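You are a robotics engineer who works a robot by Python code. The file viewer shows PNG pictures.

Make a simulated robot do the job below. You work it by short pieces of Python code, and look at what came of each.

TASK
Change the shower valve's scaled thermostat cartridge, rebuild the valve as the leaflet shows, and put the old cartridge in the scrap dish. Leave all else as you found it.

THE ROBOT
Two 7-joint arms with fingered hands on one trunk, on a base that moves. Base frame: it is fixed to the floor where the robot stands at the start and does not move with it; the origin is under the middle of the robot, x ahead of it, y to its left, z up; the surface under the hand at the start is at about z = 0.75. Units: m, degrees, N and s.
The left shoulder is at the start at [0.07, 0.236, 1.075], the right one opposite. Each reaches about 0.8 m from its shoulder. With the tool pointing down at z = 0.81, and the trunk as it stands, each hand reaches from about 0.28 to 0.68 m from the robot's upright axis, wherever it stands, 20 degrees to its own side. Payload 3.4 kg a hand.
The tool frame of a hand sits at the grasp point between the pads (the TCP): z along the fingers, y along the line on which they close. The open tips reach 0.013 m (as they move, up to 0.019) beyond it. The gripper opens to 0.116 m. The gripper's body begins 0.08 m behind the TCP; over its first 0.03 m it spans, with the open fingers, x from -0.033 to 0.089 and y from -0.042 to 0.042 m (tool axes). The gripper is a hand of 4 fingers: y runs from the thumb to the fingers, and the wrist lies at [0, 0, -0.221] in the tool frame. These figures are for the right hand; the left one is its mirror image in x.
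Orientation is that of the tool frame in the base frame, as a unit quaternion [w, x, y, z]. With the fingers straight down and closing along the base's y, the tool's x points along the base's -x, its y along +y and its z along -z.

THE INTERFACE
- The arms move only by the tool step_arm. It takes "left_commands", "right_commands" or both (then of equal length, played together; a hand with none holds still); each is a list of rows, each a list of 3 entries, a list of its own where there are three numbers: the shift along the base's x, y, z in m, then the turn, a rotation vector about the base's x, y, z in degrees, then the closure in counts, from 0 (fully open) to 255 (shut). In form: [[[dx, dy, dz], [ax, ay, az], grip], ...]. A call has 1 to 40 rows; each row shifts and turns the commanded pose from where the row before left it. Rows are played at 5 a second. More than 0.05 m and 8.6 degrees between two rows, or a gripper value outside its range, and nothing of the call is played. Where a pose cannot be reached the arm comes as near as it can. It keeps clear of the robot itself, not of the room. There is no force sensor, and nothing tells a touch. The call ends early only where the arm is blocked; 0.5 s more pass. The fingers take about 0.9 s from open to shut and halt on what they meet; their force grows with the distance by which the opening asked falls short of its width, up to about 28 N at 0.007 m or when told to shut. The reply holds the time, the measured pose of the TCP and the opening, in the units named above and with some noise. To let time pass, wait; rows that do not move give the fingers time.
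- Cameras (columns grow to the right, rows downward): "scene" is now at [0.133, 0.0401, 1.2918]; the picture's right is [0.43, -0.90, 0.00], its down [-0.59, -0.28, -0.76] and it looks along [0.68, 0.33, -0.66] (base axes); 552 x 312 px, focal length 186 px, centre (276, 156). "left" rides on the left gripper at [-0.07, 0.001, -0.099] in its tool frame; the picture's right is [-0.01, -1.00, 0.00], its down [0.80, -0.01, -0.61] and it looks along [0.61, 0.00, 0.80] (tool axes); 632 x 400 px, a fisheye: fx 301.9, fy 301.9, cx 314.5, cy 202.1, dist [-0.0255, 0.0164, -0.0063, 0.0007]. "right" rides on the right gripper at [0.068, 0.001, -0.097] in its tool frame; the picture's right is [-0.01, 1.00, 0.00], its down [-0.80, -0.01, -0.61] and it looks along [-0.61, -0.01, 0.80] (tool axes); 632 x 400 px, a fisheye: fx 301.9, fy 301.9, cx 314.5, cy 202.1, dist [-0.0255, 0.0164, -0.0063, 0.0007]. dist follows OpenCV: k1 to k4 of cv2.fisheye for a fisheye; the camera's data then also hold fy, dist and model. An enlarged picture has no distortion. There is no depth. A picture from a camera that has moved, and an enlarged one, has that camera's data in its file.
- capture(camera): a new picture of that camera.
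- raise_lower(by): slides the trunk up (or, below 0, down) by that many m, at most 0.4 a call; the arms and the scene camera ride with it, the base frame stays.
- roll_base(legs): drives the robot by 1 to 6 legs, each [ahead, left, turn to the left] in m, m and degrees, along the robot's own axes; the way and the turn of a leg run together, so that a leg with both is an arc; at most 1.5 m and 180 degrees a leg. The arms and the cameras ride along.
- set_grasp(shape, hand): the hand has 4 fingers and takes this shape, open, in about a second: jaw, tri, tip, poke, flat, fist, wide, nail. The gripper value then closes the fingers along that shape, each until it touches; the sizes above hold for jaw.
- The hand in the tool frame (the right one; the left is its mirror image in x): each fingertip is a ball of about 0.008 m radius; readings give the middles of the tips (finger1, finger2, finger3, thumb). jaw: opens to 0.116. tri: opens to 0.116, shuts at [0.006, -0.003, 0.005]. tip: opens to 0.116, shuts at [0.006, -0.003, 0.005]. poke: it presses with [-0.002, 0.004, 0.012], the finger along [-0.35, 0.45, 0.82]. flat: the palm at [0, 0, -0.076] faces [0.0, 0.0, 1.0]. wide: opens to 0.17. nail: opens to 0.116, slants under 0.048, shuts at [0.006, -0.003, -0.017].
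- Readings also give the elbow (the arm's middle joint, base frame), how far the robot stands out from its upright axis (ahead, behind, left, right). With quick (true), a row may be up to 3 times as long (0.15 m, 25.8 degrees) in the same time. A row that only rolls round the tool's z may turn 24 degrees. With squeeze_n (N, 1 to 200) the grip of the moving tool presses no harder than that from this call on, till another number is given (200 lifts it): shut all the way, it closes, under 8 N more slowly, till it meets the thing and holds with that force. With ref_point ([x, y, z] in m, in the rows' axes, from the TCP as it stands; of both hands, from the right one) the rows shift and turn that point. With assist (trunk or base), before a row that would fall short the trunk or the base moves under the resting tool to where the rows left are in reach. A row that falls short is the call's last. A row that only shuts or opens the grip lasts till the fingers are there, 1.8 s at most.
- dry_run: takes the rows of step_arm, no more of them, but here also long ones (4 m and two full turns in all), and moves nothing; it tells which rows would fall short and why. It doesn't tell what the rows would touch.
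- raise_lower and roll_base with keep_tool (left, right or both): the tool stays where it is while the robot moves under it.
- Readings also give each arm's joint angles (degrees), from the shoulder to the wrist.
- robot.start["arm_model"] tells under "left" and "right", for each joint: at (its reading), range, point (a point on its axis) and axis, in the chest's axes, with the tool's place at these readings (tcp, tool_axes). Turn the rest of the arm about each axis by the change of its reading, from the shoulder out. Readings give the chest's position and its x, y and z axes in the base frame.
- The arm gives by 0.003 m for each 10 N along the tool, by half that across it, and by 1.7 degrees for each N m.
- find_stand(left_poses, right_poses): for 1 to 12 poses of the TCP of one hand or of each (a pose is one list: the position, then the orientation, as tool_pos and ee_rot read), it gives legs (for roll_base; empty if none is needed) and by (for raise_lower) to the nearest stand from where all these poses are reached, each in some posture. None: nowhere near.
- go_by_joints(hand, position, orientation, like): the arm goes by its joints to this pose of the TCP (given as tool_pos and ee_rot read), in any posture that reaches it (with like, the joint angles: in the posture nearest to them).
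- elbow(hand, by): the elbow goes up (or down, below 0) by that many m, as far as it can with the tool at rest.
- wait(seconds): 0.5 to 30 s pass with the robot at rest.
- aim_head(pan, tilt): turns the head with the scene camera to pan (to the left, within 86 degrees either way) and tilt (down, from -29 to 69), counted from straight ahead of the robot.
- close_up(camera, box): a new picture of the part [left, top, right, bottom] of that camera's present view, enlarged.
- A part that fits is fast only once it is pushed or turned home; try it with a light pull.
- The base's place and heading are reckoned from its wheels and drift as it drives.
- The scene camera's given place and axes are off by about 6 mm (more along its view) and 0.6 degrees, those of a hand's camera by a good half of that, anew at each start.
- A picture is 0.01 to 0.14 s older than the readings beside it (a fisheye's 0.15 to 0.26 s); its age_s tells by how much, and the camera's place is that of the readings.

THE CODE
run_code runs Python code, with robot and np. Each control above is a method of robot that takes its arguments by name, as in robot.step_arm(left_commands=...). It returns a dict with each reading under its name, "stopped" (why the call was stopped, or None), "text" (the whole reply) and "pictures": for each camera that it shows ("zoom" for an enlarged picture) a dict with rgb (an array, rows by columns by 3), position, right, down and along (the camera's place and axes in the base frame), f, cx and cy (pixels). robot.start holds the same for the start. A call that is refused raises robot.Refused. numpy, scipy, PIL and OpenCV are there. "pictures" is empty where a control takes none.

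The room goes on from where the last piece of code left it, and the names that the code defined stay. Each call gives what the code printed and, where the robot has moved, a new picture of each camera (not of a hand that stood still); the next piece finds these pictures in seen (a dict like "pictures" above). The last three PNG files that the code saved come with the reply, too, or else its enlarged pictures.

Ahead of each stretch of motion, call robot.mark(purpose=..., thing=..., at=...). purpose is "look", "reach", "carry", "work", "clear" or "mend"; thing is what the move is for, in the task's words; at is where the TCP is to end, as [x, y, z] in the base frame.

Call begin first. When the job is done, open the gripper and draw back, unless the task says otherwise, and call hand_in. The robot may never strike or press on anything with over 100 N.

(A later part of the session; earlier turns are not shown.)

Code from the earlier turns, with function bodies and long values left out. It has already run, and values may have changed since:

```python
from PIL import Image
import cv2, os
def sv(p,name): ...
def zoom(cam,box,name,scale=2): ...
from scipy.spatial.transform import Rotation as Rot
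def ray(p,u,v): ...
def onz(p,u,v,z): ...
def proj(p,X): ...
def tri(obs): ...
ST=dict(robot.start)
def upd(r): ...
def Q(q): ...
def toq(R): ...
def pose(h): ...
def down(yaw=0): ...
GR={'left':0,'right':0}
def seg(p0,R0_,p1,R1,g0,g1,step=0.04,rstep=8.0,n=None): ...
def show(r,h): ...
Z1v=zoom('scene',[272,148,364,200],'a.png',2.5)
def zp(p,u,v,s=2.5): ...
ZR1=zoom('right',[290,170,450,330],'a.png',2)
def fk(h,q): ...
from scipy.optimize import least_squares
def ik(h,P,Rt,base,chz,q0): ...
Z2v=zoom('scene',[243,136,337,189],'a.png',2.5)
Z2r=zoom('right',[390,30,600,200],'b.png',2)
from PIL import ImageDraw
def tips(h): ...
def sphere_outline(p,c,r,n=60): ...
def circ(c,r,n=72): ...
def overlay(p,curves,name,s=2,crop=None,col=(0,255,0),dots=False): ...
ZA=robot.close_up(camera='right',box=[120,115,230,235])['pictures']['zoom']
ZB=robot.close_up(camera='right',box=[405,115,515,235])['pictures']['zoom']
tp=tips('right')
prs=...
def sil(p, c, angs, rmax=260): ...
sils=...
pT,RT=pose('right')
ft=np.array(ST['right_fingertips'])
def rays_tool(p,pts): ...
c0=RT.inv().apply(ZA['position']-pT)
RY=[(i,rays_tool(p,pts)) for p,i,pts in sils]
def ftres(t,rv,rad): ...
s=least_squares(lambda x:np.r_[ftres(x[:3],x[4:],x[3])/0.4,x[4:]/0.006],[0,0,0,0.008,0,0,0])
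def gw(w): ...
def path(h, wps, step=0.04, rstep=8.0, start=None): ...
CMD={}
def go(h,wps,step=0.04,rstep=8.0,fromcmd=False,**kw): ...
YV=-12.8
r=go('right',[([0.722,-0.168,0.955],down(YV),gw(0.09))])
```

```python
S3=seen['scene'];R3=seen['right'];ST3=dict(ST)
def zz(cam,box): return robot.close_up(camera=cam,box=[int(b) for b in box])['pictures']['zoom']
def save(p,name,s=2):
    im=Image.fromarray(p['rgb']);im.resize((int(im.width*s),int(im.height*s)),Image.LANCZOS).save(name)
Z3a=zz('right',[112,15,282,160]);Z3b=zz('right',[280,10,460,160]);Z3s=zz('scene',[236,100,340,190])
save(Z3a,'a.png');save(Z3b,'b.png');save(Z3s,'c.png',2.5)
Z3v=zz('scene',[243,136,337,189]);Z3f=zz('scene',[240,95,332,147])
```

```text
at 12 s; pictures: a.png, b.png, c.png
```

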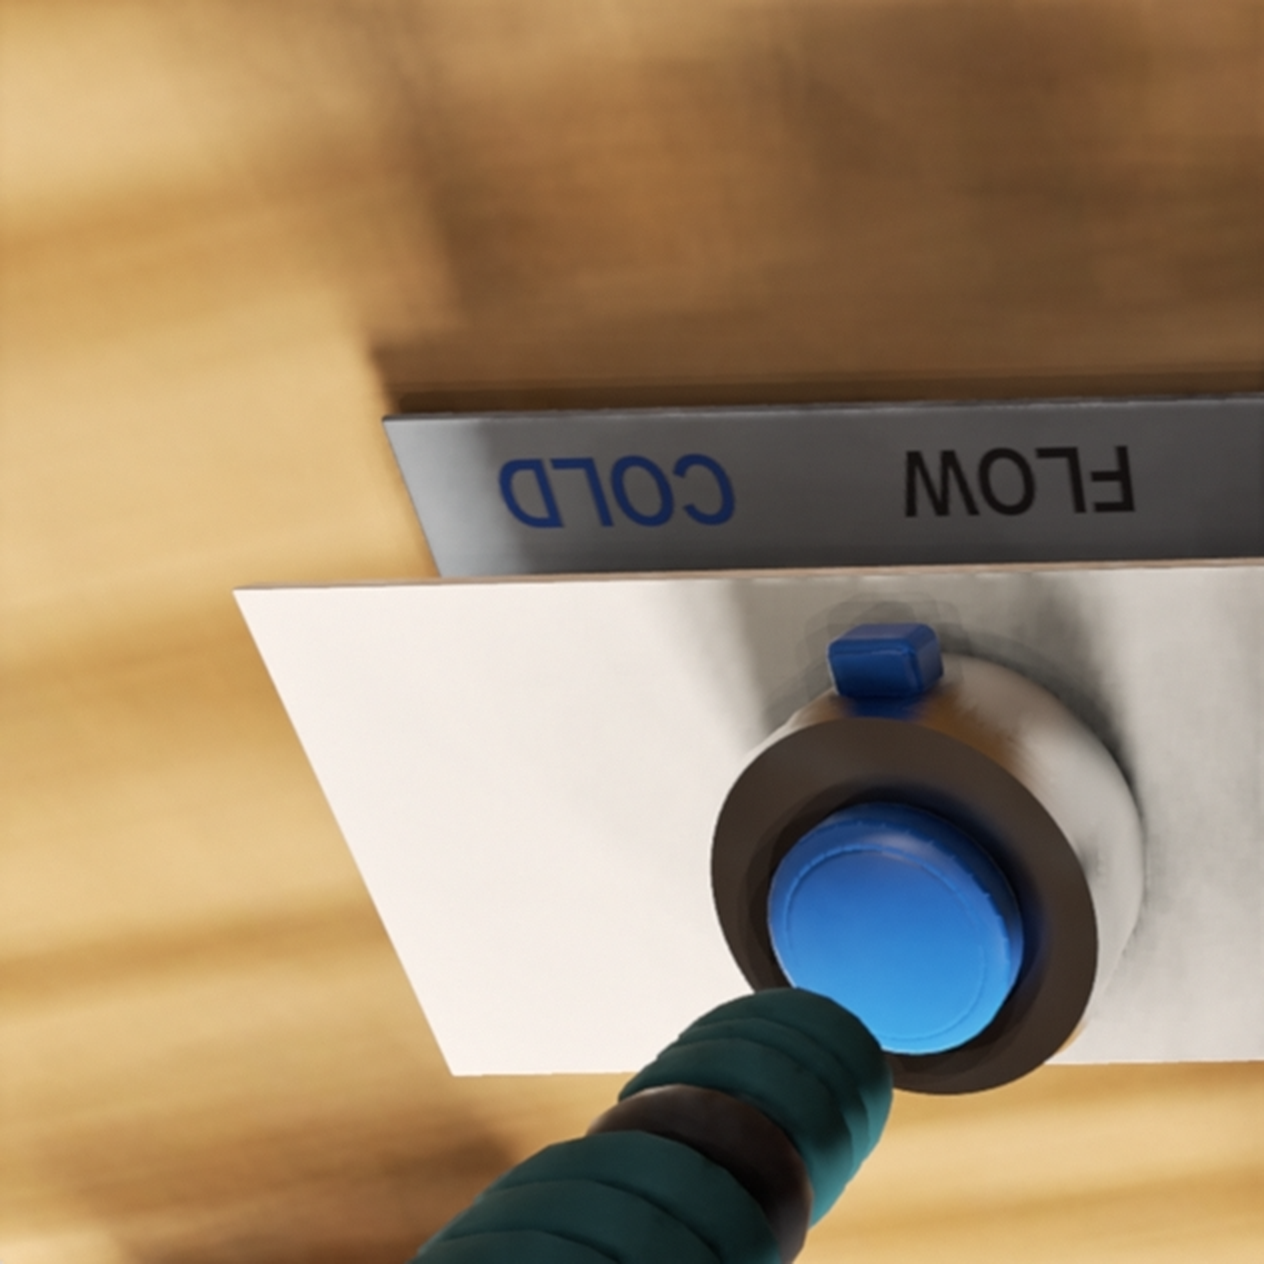

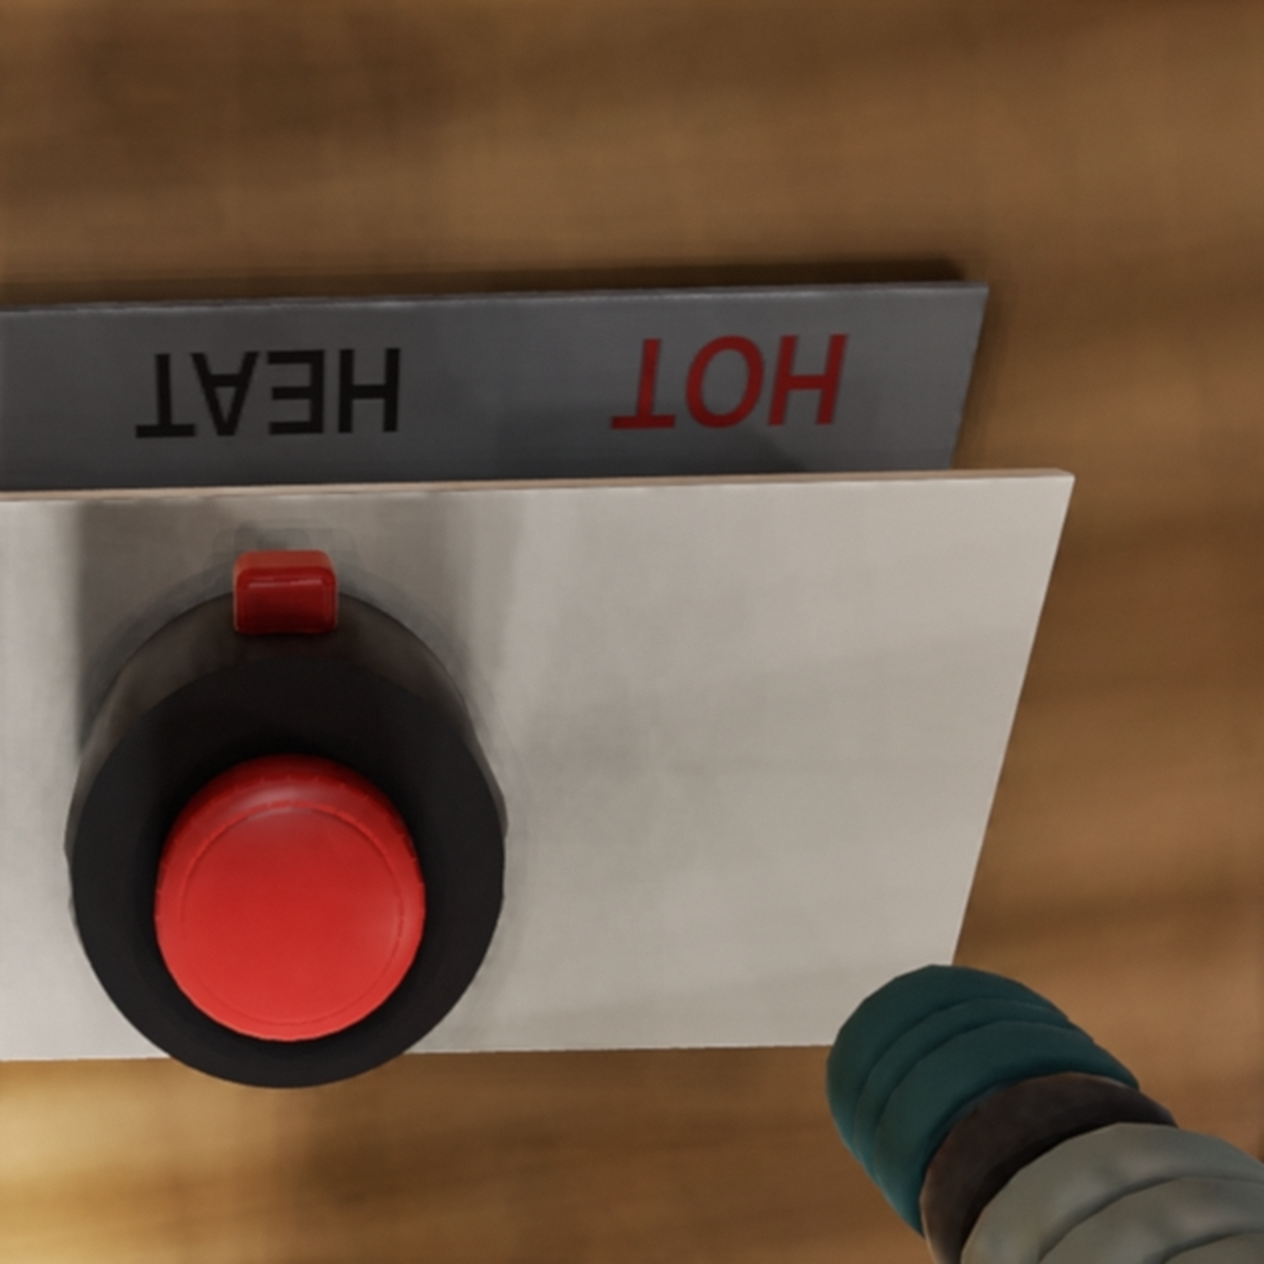

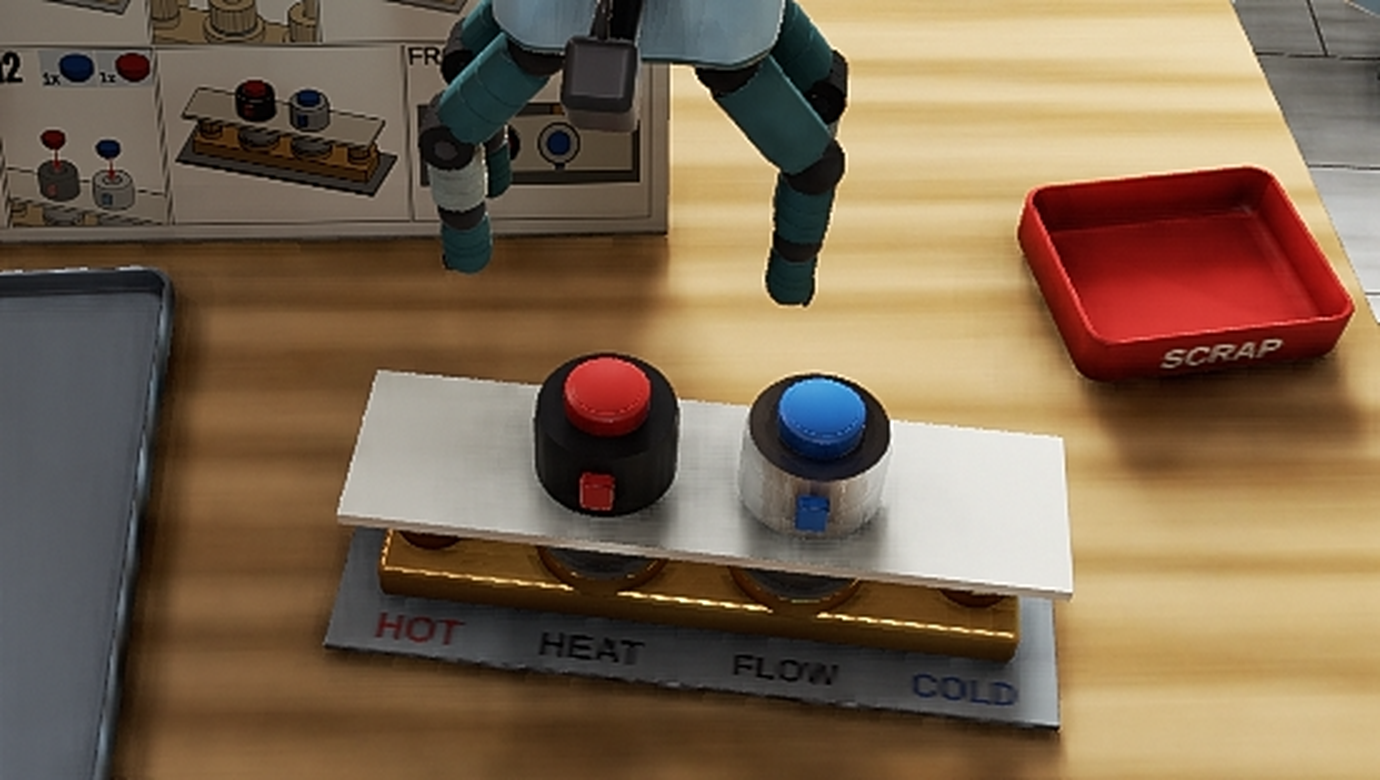

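```python
CAL={'scene':np.zeros(6),'right':np.zeros(6),'left':np.zeros(6)}
def corr(p,cal):
    if isinstance(cal,str): cal=CAL[cal]
    R=np.array([p['right'],p['down'],p['along']]).T
    U,_,Vt=np.linalg.svd(R);R=U@Vt
    q=dict(p);q['position']=np.array(p['position'])+R@cal[:3]
    R2=R@Rot.from_rotvec(cal[3:]).as_matrix();q['right'],q['down'],q['along']=R2.T
    return q
OBS=[]
def add(p,cam,s,pre,d):
    for k,uv in d.items(): OBS.append((p,cam,pre,k,np.array(zp(p,*uv,s)[1:])))
add(Z2v,'scene',2.5,0,dict(plfl=(58,331),plbl=(127,87),plbr=(1294,202),plfr=(1311,464),bafl=(38,553),bafr=(1288,692)))
add(Z2r,'right',2,0,dict(bafr=(231,935),bafl=(684,1024),plfr=(276,996),plbr=(222,1136),plfl=(762,1087),plbl=(645,1205),babr=(167,1112)))
add(Z3a,'right',2,0,dict(bafr=(384,420),plfr=(234,591),plbr=(453,1076)))
add(Z3b,'right',2,0,dict(bafl=(989,289),plfl=(1075,477)))
add(Z3s,'scene',2.5,0,dict(plfl=(338,515),plbl=(378,371),plbr=(1063,437),plfr=(1073,591),bafl=(325,643),bafr=(1059,725)))
add(Z1v,'scene',2.5,1,dict(plfl=(162,336),plbl=(201,162),plbr=(1241,268),plfr=(1291,463),bafl=(111,566),bafr=(1273,708)))
add(ZR1,'right',2,1,dict(bafr=(218,146),babr=(116,532),plfr=(260,455),plbr=(174,733)))
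def vpt(m,k,pre=0):
    c=m[:2]+(m[9:11] if pre else 0);yw=m[2]+(m[11] if pre else 0)
    L,W,z=m[3:6] if k[:2]=='pl' else m[6:9]
    x=(-W/2 if k[2]=='f' else W/2)+(0 if k[:2]=='pl' else m[12]);y=L/2 if k[3]=='l' else -L/2
    return np.array([c[0]+x*np.cos(yw)-y*np.sin(yw),c[1]+x*np.sin(yw)+y*np.cos(yw),z])
Rc_tool=RT.inv().as_matrix()@np.array([ZA['right'],ZA['down'],ZA['along']]).T
def bres(x,wf=1.0):
    cal={'scene':x[:6],'right':x[6:12]};m=x[12:];out=[]
    for p,cam,pre,k,uv in OBS:
        o,d=ray(corr(p,cal[cam]),*uv);v=vpt(m,k,pre)-o;out+=list(np.cross(d,v)*1000/0.5)
    out+=list(x[:3]/[0.005,0.005,0.012])+list(x[3:6]/0.008)+list(x[6:9]/[0.003,0.003,0.008])+list(x[9:12]/0.005)
    out+=list(wf*ftres(Rc_tool@x[6:9],Rc_tool@x[9:12],0.008)/2.0)
    return np.array(out)
x0=np.r_[np.zeros(12),0.715,-0.205,-0.22,0.28,0.076,0.82,0.3,0.11,0.753,0,0,0,0]
for wf in (0,1):
    s=least_squares(bres,x0,args=(wf,),x_scale=0.01);x=s.x
    C=np.linalg.pinv(s.jac.T@s.jac);sd=np.sqrt(np.diag(C))
    print('scene',x[:3]*1000,np.degrees(x[3:6]),'\nright',x[6:9]*1000,np.degrees(x[9:12]),sd[6:9]*1000,'\nmodel',x[12:],np.degrees(x[14]),sd[12:]*1000)
    print(np.round(np.linalg.norm(s.fun[:3*len(OBS)].reshape(-1,3),axis=1)*0.5,1))
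```

```text
scene [-1.4894  0.903  13.5211] [-0.1011 -0.0913 -0.2131] 
right [-1.8565  0.3004 -7.7114] [0.0787 0.1313 0.1354] [2.2356 2.3968 2.1777] 
model [ 0.711  -0.2006 -0.212   0.2803  0.0756  0.8181  0.2999  0.1081  0.7493 -0.     -0.0008 -0.0016 -0.0003] -12.14604369842325 [1.8    2.0835 1.7451 0.5463 0.3246 2.8101 0.5558 0.5406 2.864  0.6412 0.3634 2.2469 0.4342]
[0.3 0.1 0.4 0.1 0.1 0.3 0.7 0.5 1.5 1.2 0.7 0.5 0.3 0.3 0.2 0.2 0.5 0.3 0.2 0.4 0.1 0.5 0.2 0.2 0.2 0.3 0.5 0.4 0.4 0.1 0.3 0.2 0.2 0.2]
scene [-1.9545  0.5314 11.2098] [ 0.0879 -0.142  -0.2455] 
right [ -0.6354   2.4092 -10.3726] [0.0257 0.1167 0.136 ] [0.517  0.531  0.9075] 
model [ 0.7115 -0.1996 -0.2119  0.2802  0.0757  0.8216  0.2998  0.1081  0.7528 -0.0003 -0.0007 -0.0009 -0.0002] -12.140613129822151 [0.7016 0.6011 1.472  0.4885 0.3091 0.8694 0.4939 0.5334 0.9078 0.5889 0.3257 2.1631 0.4301]
[0.3 0.1 0.4 0.1 0.2 0.2 0.6 0.5 1.5 1.2 0.7 0.5 0.4 0.4 0.2 0.2 0.5 0.4 0.3 0.4 0.2 0.5 0.2 0.3 0.3 0.3 0.5 0.5 0.5 0.1 0.2 0.4 0.1 0.1]
at 12 s; pictures: none, as the robot has not moved
```

```python
CAL['scene']=x[:6].copy();CAL['right']=x[6:12].copy();VM=x[12:].copy()
YV=np.degrees(VM[2]);EY=np.array([-np.sin(VM[2]),np.cos(VM[2])]);EX=np.array([np.cos(VM[2]),np.sin(VM[2])])
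HEAT=VM[:2]+0.04*EY;FLOW=VM[:2]-0.04*EY;print(HEAT,FLOW)
def cs(p): return corr(p,'scene')
def cr(p): return corr(p,'right')
def fitcirc(obs,x0,fix={}):
    # obs: list of (pic, scale, [(u,v)...]) ; circle x,y,z,r horizontal
    def full(y):
        y=np.array(y,float)
        for i,v in fix.items(): y[i]=v
        return y
    def f(y):
        y=full(y);out=[]
        for p,s,pts in obs:
            for uv in pts:
                X=onz(*zp(p,*uv,s),y[2]);out.append((np.linalg.norm(X[:2]-y[:2])-y[3])*1000)
        return np.array(out)
    s=least_squares(f,x0,x_scale=0.001);return full(s.x),np.round(s.fun,2)
print('chrome top',*fitcirc([(cr(Z3a),2,[(711,868),(868,717),(1098,950),(945,1094),(760,757),(1020,790),(1060,1050),(735,955)]),(cs(Z2v),2.5,[(760,178),(878,92),(1001,190),(885,274),(795,117),(965,118),(795,244),(965,251)])],[0.7,-0.24,0.857,0.026]))
print('blue mark',*fitcirc([(cr(Z3a),2,[(787,922),(868,850),(984,960),(910,1036)]),(cs(Z2v),2.5,[(822,148),(945,153),(884,195)])],[0.7,-0.24,0.867,0.012]))
print('red mark',*fitcirc([(cr(Z3b),2,[(181,917),(290,806),(402,912),(292,1024)]),(cs(Z2v),2.5,[(458,113),(579,116),(518,160)])],[0.72,-0.16,0.867,0.012]))
def cyl(c,r,z0,z1): return [circ([c[0],c[1],z0],r),circ([c[0],c[1],z1],r)]
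```

```text
[ 0.7199 -0.1605] [ 0.7031 -0.2387]
chrome top [ 0.7031 -0.2391  0.8578  0.0264] [-0.05  0.49  0.21 -0.34 -0.03 -0.39  0.2  -0.57  0.04 -0.04  0.02 -0.07 -0.8   1.3   0.54 -0.51]
blue mark [ 0.7026 -0.2385  0.8688  0.0129] [-0.07 -0.23 -0.05 -0.28  0.34  0.34 -0.06]
red mark [ 0.72   -0.1605  0.8678  0.0131] [-0.2  -0.03  0.05 -0.09  0.02  0.28 -0.02]
at 12 s; pictures: none, as the robot has not moved
```

```python
cv=cyl(HEAT,0.026,0.8236,0.8578)+cyl(FLOW,0.026,0.8236,0.8578)+cyl(HEAT,0.015,0.8578,0.8678)+cyl(FLOW,0.015,0.8578,0.8678)
overlay(cs(Z2v),cv,'a.png',5,crop=(700,50,2100,800),dots=True)
overlay(cr(Z3a),cv,'b.png',3,crop=(1000,900,1800,1700),dots=True)
tp=tips('right');q=cs(Z3f)
overlay(q,[sphere_outline(q,t,0.008) for t in tp],'c.png',3,dots=True)
```

```text
at 12 s; pictures: a.png, b.png, c.png
```

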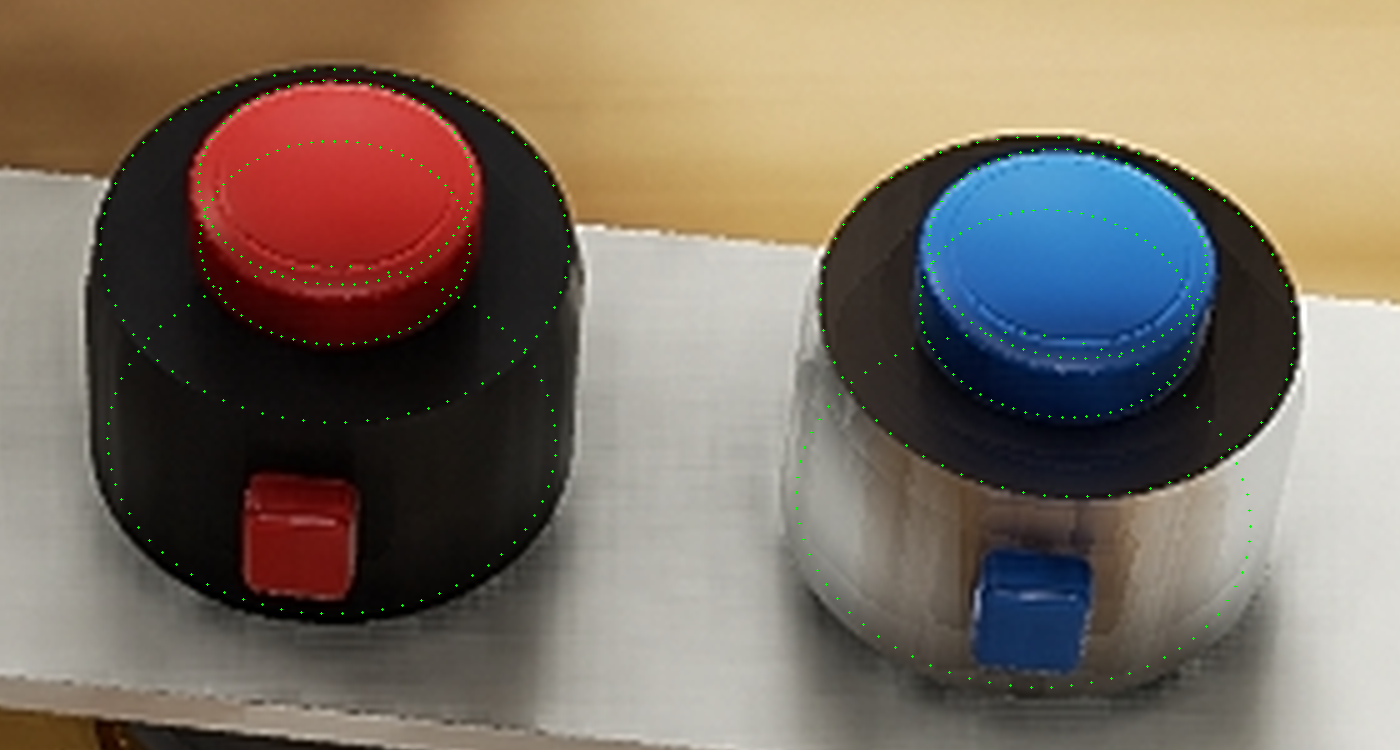

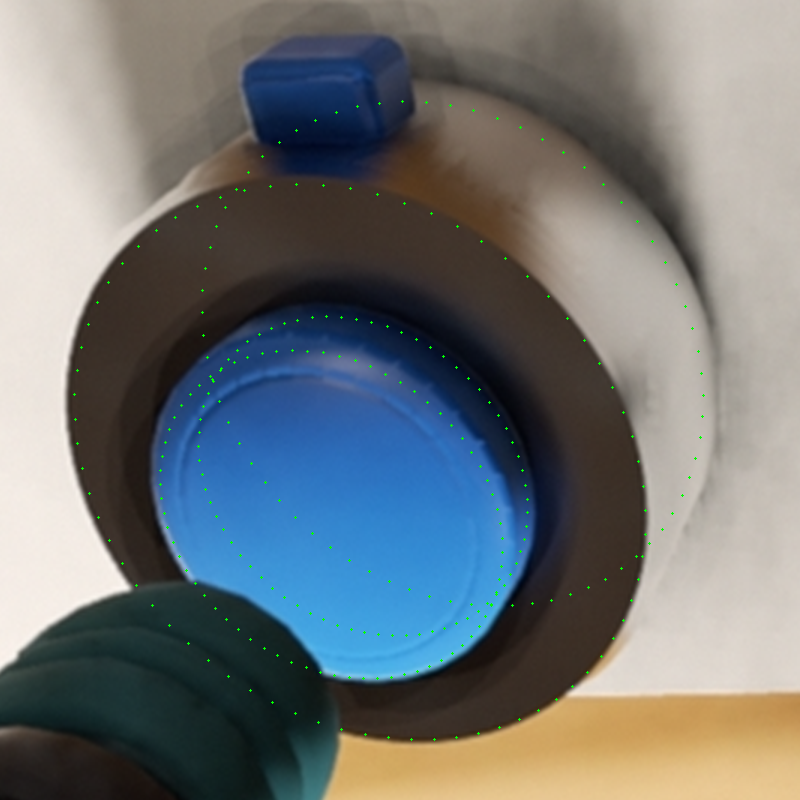

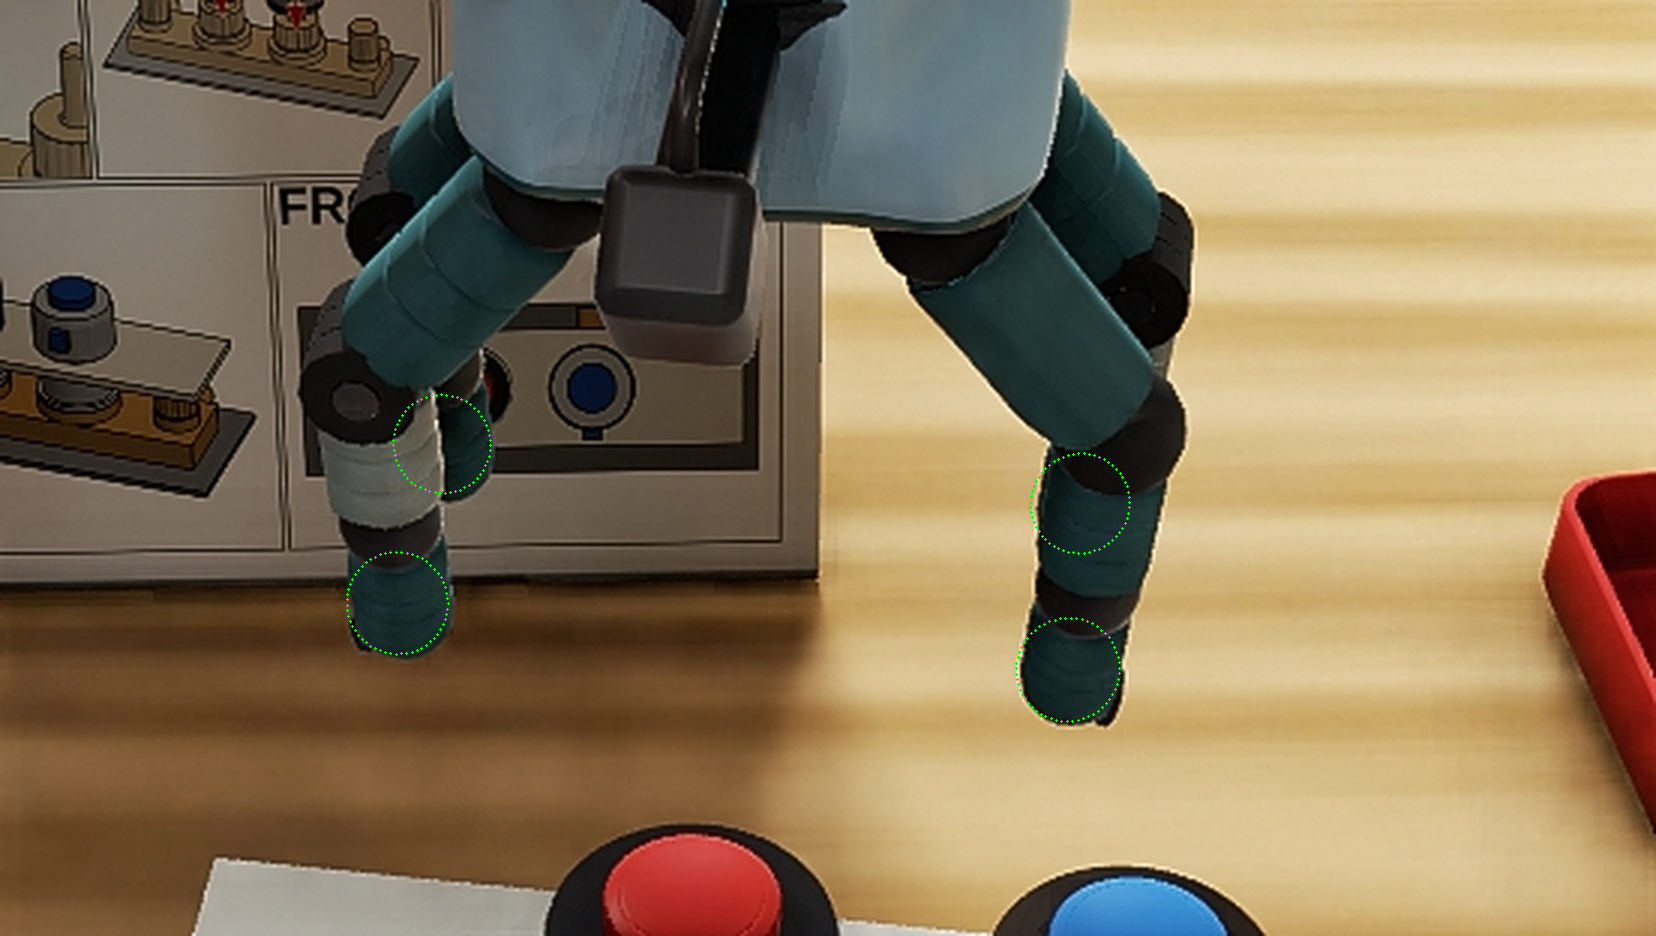

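```python
def P3(xy,z): return np.array([xy[0],xy[1],z])
RV=down(YV)
r=go('right',[(P3(HEAT,0.895),RV,gw(0.034),3),(P3(HEAT,0.880),RV,None,2)],squeeze_n=20)
print(np.array(ST['right_fingertips']));print(tips('right'))
def chk(c,r,z0,z1,h='right',box=None,name='a.png',extra=[]):
    ph=robot.capture(camera=h)['pictures'][h];uv=proj(corr(ph,h),P3(c,(z0+z1)/2));w=box or 75
    p=zz(h,[max(0,uv[0]-w),max(0,uv[1]-w),uv[0]+w,uv[1]+w]);overlay(corr(p,h),cyl(c,r,z0,z1)+extra,name,1.5,dots=True)
    ps=robot.capture(camera='scene')['pictures']['scene'];uv=proj(cs(ps),P3(c,(z0+z1)/2))
    q=zz('scene',[uv[0]-46,uv[1]-26,uv[0]+46,uv[1]+26]);overlay(cs(q),cyl(c,r,z0,z1)+extra,'s_'+name,4,crop=(604,224,1604,1024),dots=True)
    return p,q
_=chk(HEAT,0.016,0.858,0.866)
```

```text
t 14.0 stopped None right pos [ 0.7217 -0.161   0.8814] rot [  0.2   0.1 -12.3] w 0.0326
   err mm [ 1.8 -0.5  1.4] rows 5 chest [0.1858, -0.1112, 1.129]
[[ 0.0191  0.0251  0.0054]
 [-0.0186  0.0248  0.0053]
 [-0.019  -0.0252  0.0049]
 [ 0.0189 -0.0254  0.0049]]
[[ 0.7084 -0.1324  0.8761]
 [ 0.7451 -0.1407  0.8761]
 [ 0.7349 -0.1896  0.8764]
 [ 0.6978 -0.1818  0.8765]]
at 14 s; pictures: scene, right, a.png, s_a.png
```

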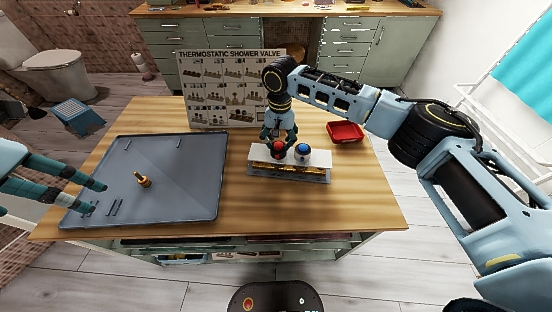

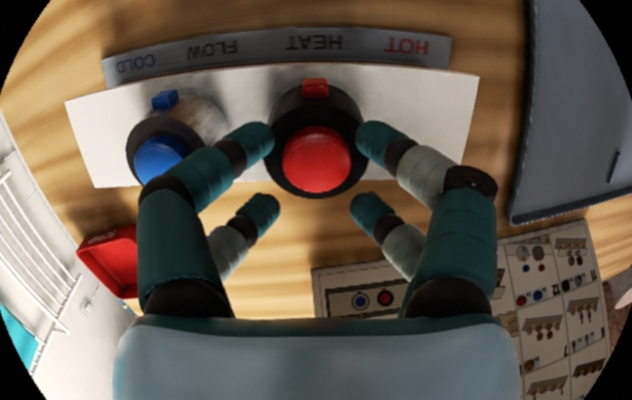

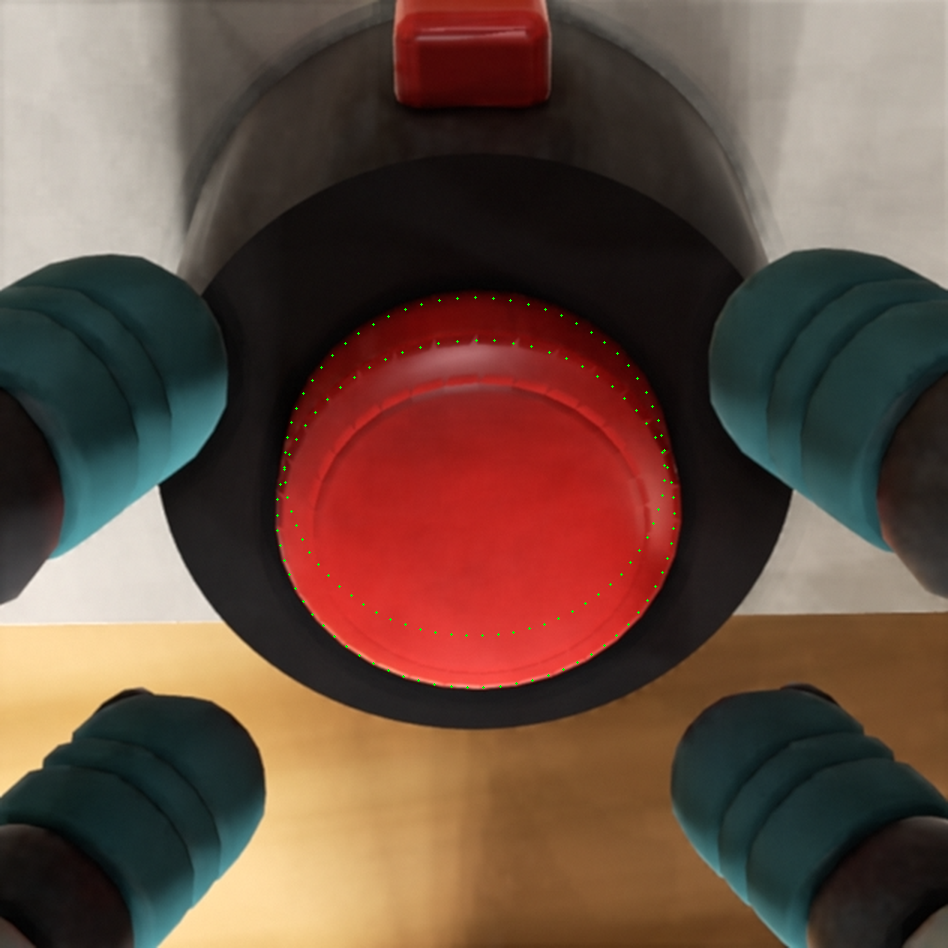

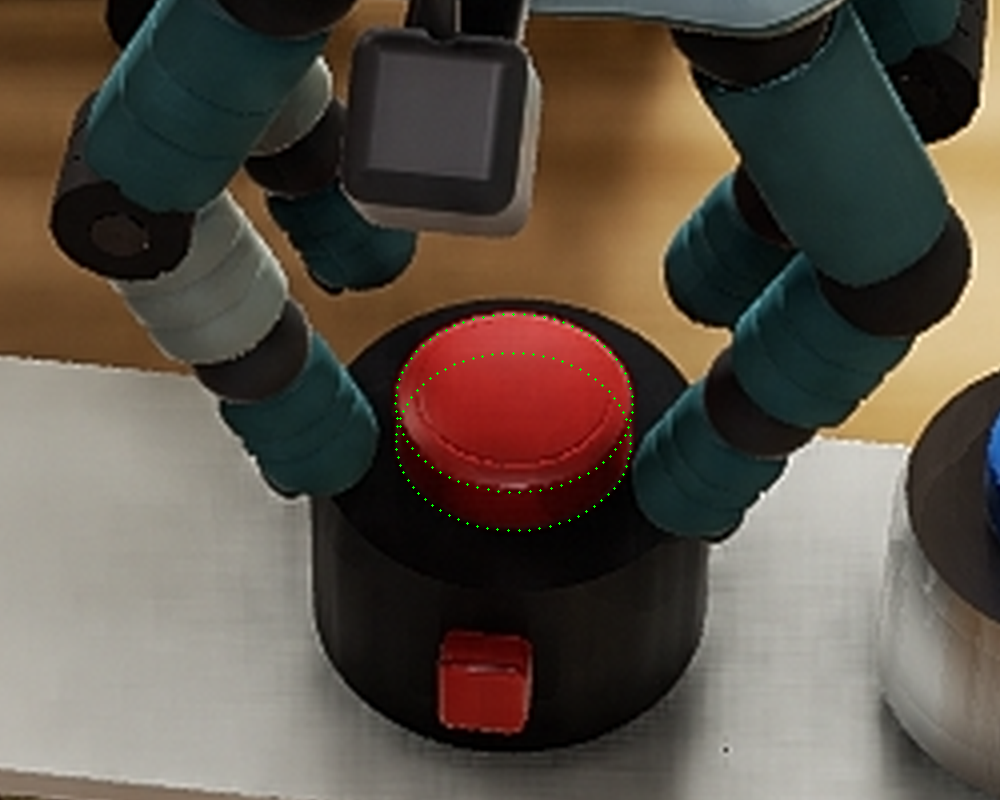

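```python
r=go('right',[(P3(HEAT,0.8712),RV,None,3)])
print(tips('right'))
```

```text
t 15.2 stopped None right pos [ 0.7194 -0.1595  0.8718] rot [  0.2   0.1 -12.3] w 0.0327
   err mm [-0.5  1.   0.6] rows 3 chest [0.1857, -0.1111, 1.129]
[[ 0.7061 -0.1309  0.8665]
 [ 0.7428 -0.1392  0.8665]
 [ 0.7326 -0.1881  0.8668]
 [ 0.6955 -0.1803  0.8669]]
at 15 s; pictures: scene, right
```

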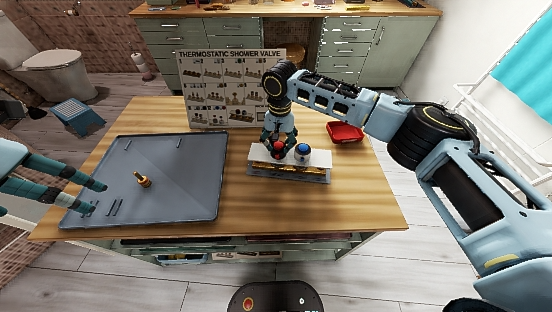

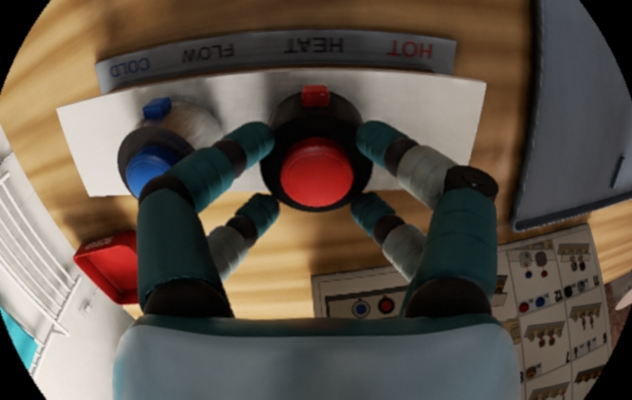

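```python
def rel(h,rows,**kw):
    r=upd(robot.step_arm(**{h+'_commands':rows},**kw));GR[h]=rows[-1][2];show(r,h);return r
Z=[0,0,0]
def tipcirc(h,rad=0.008):
    t=tips(h);s=least_squares(lambda y:np.linalg.norm(t[:,:2]-y[:2],axis=1)-y[2],[*t[:,:2].mean(0),0.02])
    print('tips centre',s.x[:2],'r',round(s.x[2]-rad,4),'res',np.round(s.fun*1000,1),'z',t[:,2]);return s.x[:2]
r=rel('right',[[[0.0003,-0.0007,-0.0008],Z,GR['right']],[Z,Z,255],[Z,Z,255]],squeeze_n=20)
print(np.array(ST['right_fingertips']));tipcirc('right')
_=chk(HEAT,0.016,0.858,0.866)
```

```text
t 16.4 stopped None right pos [ 0.7195 -0.1604  0.8712] rot [  0.2  -0.1 -12.2] w 0.0236
[[ 0.019   0.022   0.0046]
 [-0.019   0.0199  0.0055]
 [-0.0192 -0.0196  0.0047]
 [ 0.0195 -0.02    0.0047]]
tips centre [ 0.7189 -0.1598] r 0.02 res [ 0.3 -0.3  0.3 -0.3] z [0.8667 0.8658 0.8664 0.8664]
at 16 s; pictures: scene, right, a.png, s_a.png
```

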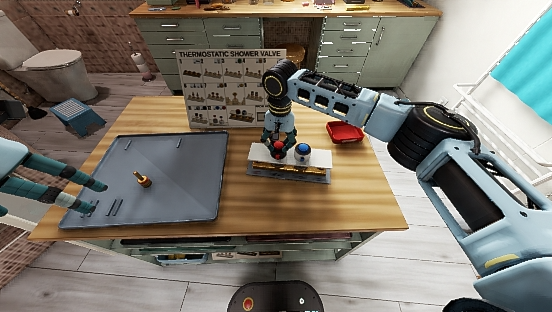

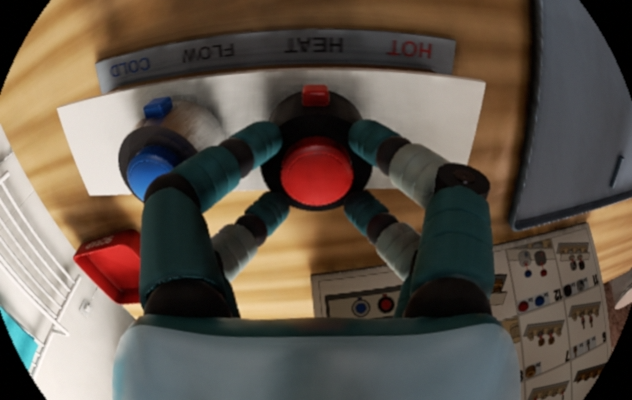

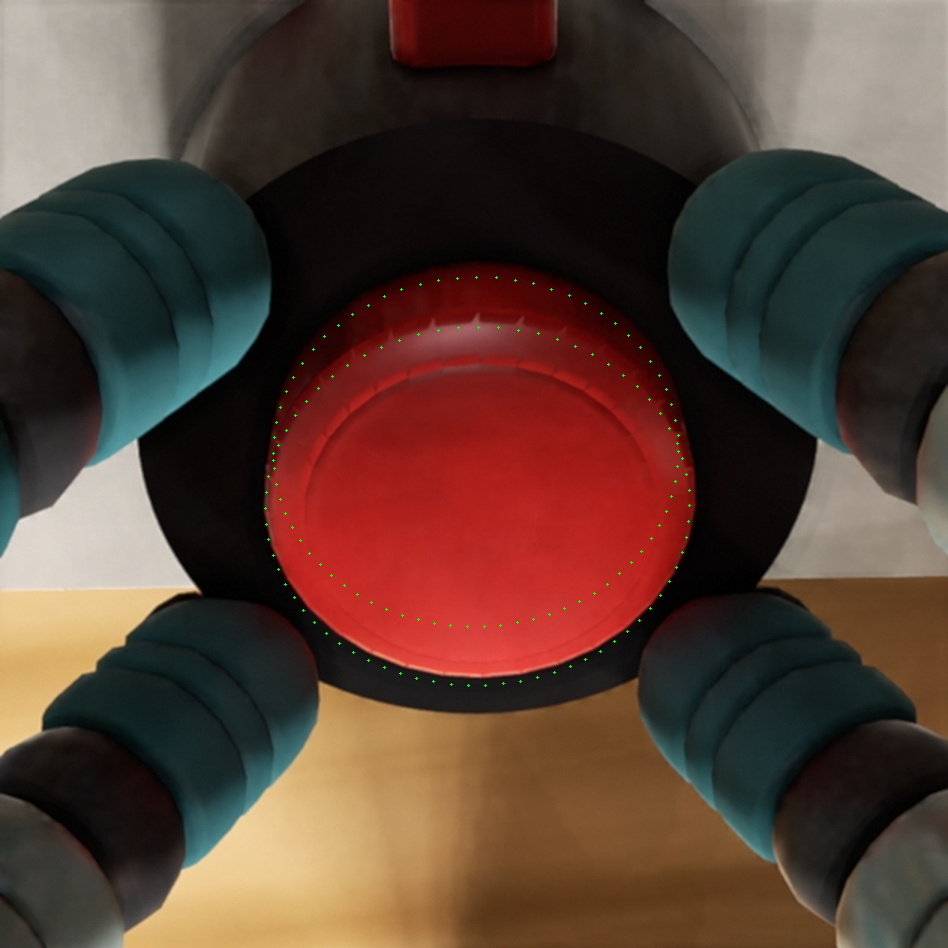

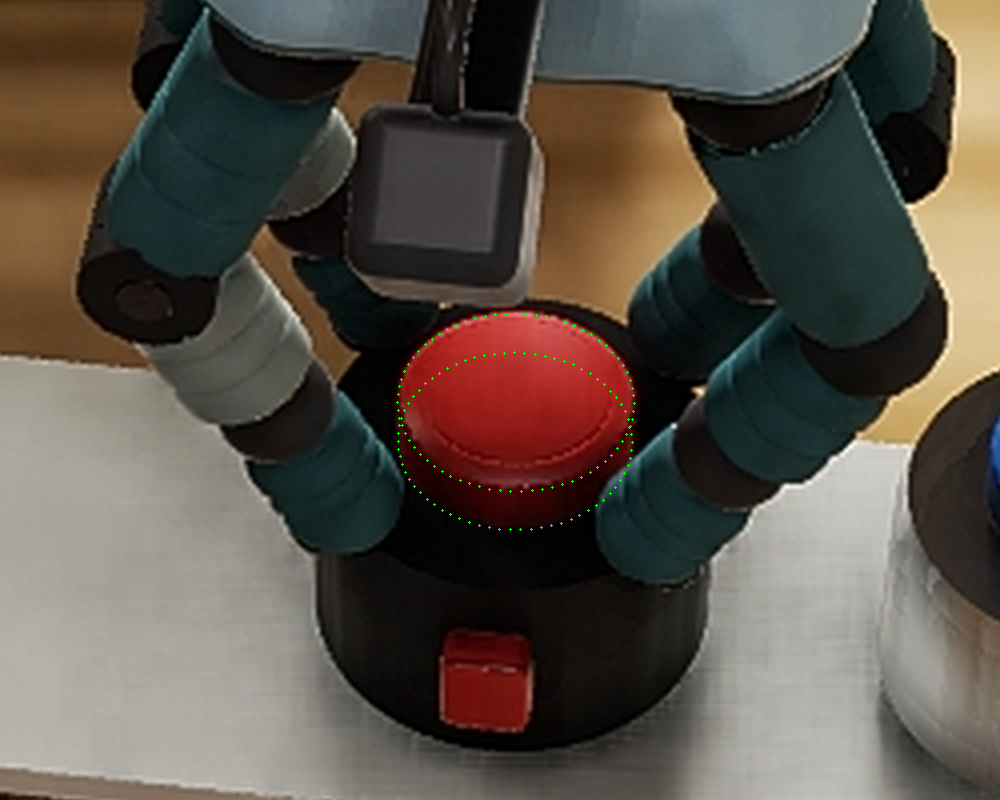

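```python
robot.mark(purpose='mend',thing='red cap',at=[0.72,-0.1605,0.8724])
r=rel('right',[[Z,Z,gw(0.029)],[[0,0,0.0012],Z,gw(0.029)],[Z,Z,gw(0.029)],[Z,Z,255],[Z,Z,255]],squeeze_n=20)
print(np.array(ST['right_fingertips']));tipcirc('right')
_=chk(HEAT,0.016,0.858,0.866)
```

```text
t 18.5 stopped None right pos [ 0.7189 -0.1612  0.8719] rot [ -0.2   0.2 -12.2] w 0.0243
[[ 0.0186  0.0228  0.005 ]
 [-0.0187  0.0221  0.0051]
 [-0.0189 -0.0191  0.0052]
 [ 0.0184 -0.0195  0.0039]]
tips centre [ 0.7191 -0.1596] r 0.02 res [ 0.1 -0.1  0.1 -0.1] z [0.8669 0.8666 0.8667 0.8682]
at 18 s; pictures: scene, a.png, s_a.png
```

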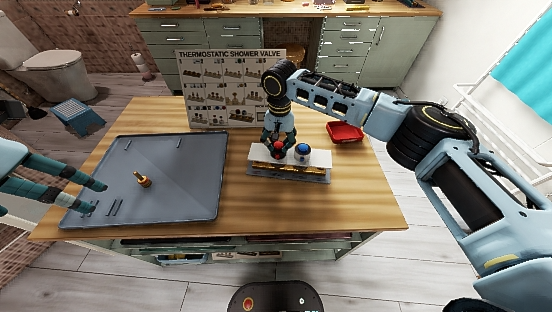

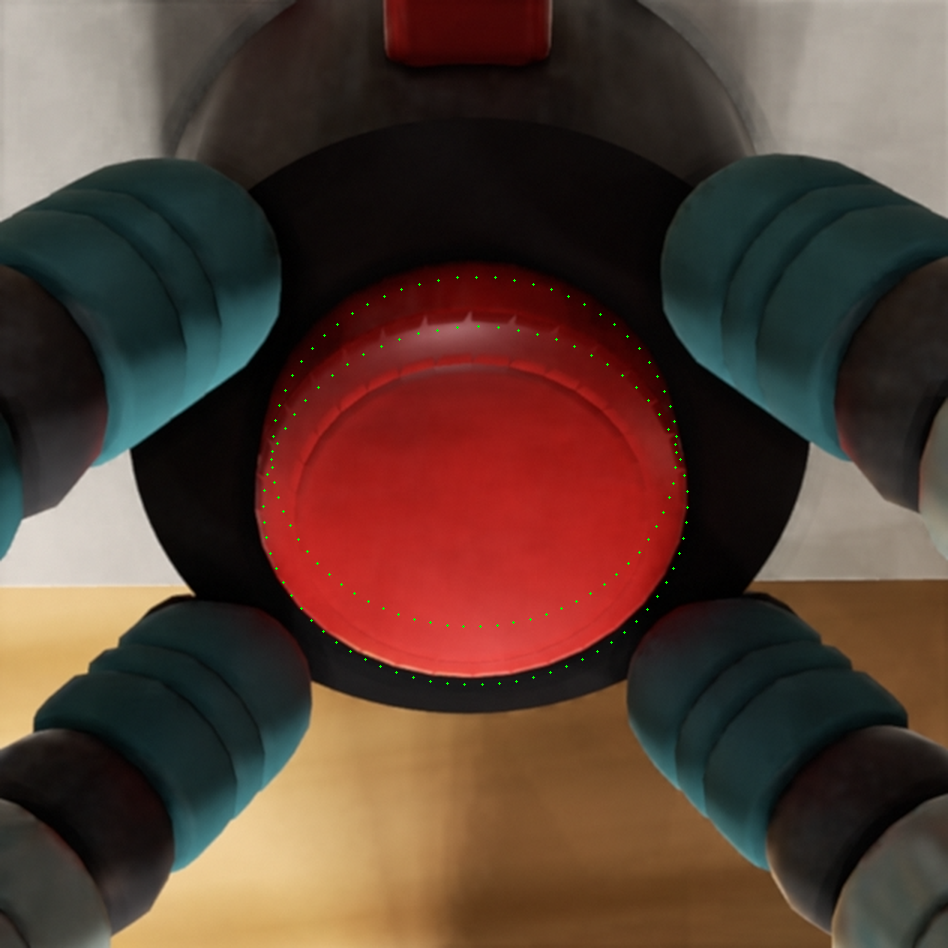

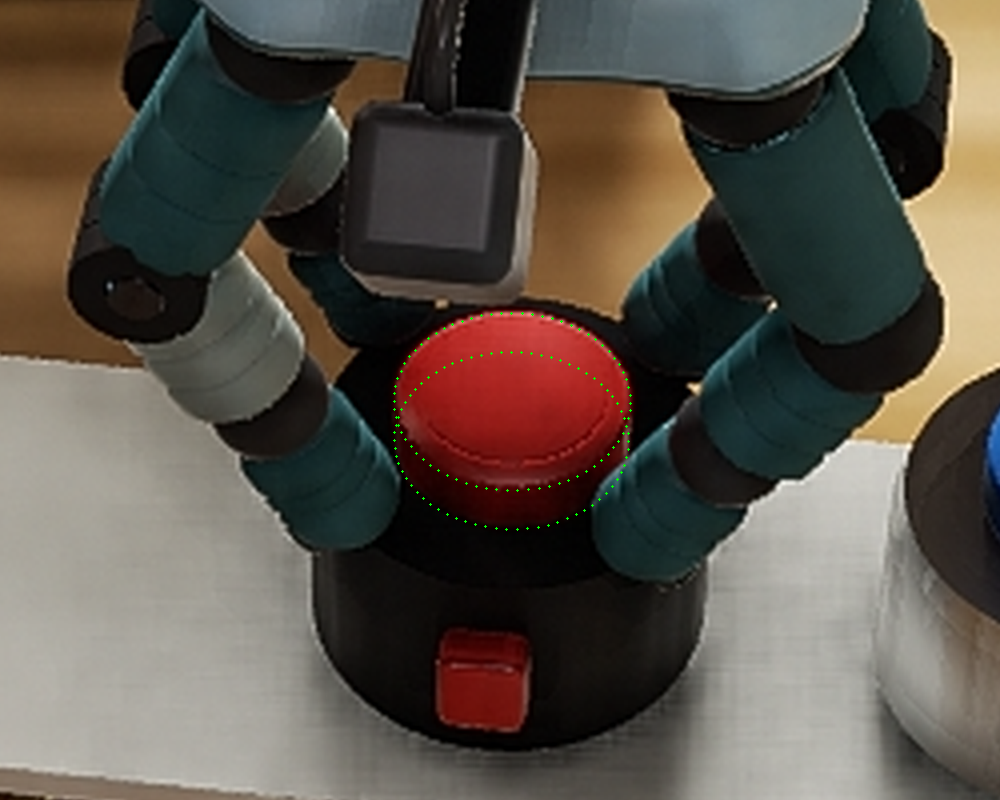

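```python
g1=gw(0.029);g2=gw(0.0175)
r=rel('right',[[Z,Z,g1],[[0.0004,0.0010,0.004],Z,g1],[Z,Z,g1],[Z,Z,g2]],squeeze_n=20)
print(np.array(ST['right_fingertips']));tipcirc('right')
if ST['right_gripper_width']<0.021:
    r=rel('right',[[[0,0,-0.002],Z,g2],[[0,0,-0.0018],Z,g2]])
    print(np.array(ST['right_fingertips']));tipcirc('right')
_=chk(HEAT,0.016,0.858,0.866)
```

```text
t 20.7 stopped None right pos [ 0.7206 -0.1601  0.8746] rot [ -0.2   0.2 -12.3] w 0.018
[[ 0.019   0.0165  0.0042]
 [-0.0192  0.0164  0.0041]
 [-0.0196 -0.0165  0.0048]
 [ 0.0184 -0.0164  0.0048]]
tips centre [ 0.7209 -0.1601] r 0.0172 res [ 0.2 -0.2  0.2 -0.2] z [0.8704 0.8704 0.8698 0.8699]
t 21.4 stopped None right pos [ 0.7197 -0.1606  0.8739] rot [ -0.2   0.2 -12.3] w 0.018
[[ 0.0192  0.0172  0.004 ]
 [-0.0192  0.0164  0.0041]
 [-0.0196 -0.0165  0.0048]
 [ 0.0184 -0.0164  0.0048]]
tips centre [ 0.7199 -0.1604] r 0.0173 res [ 0.4 -0.4  0.4 -0.4] z [0.8699 0.8697 0.8691 0.8692]
at 21 s; pictures: scene, right, a.png, s_a.png
```

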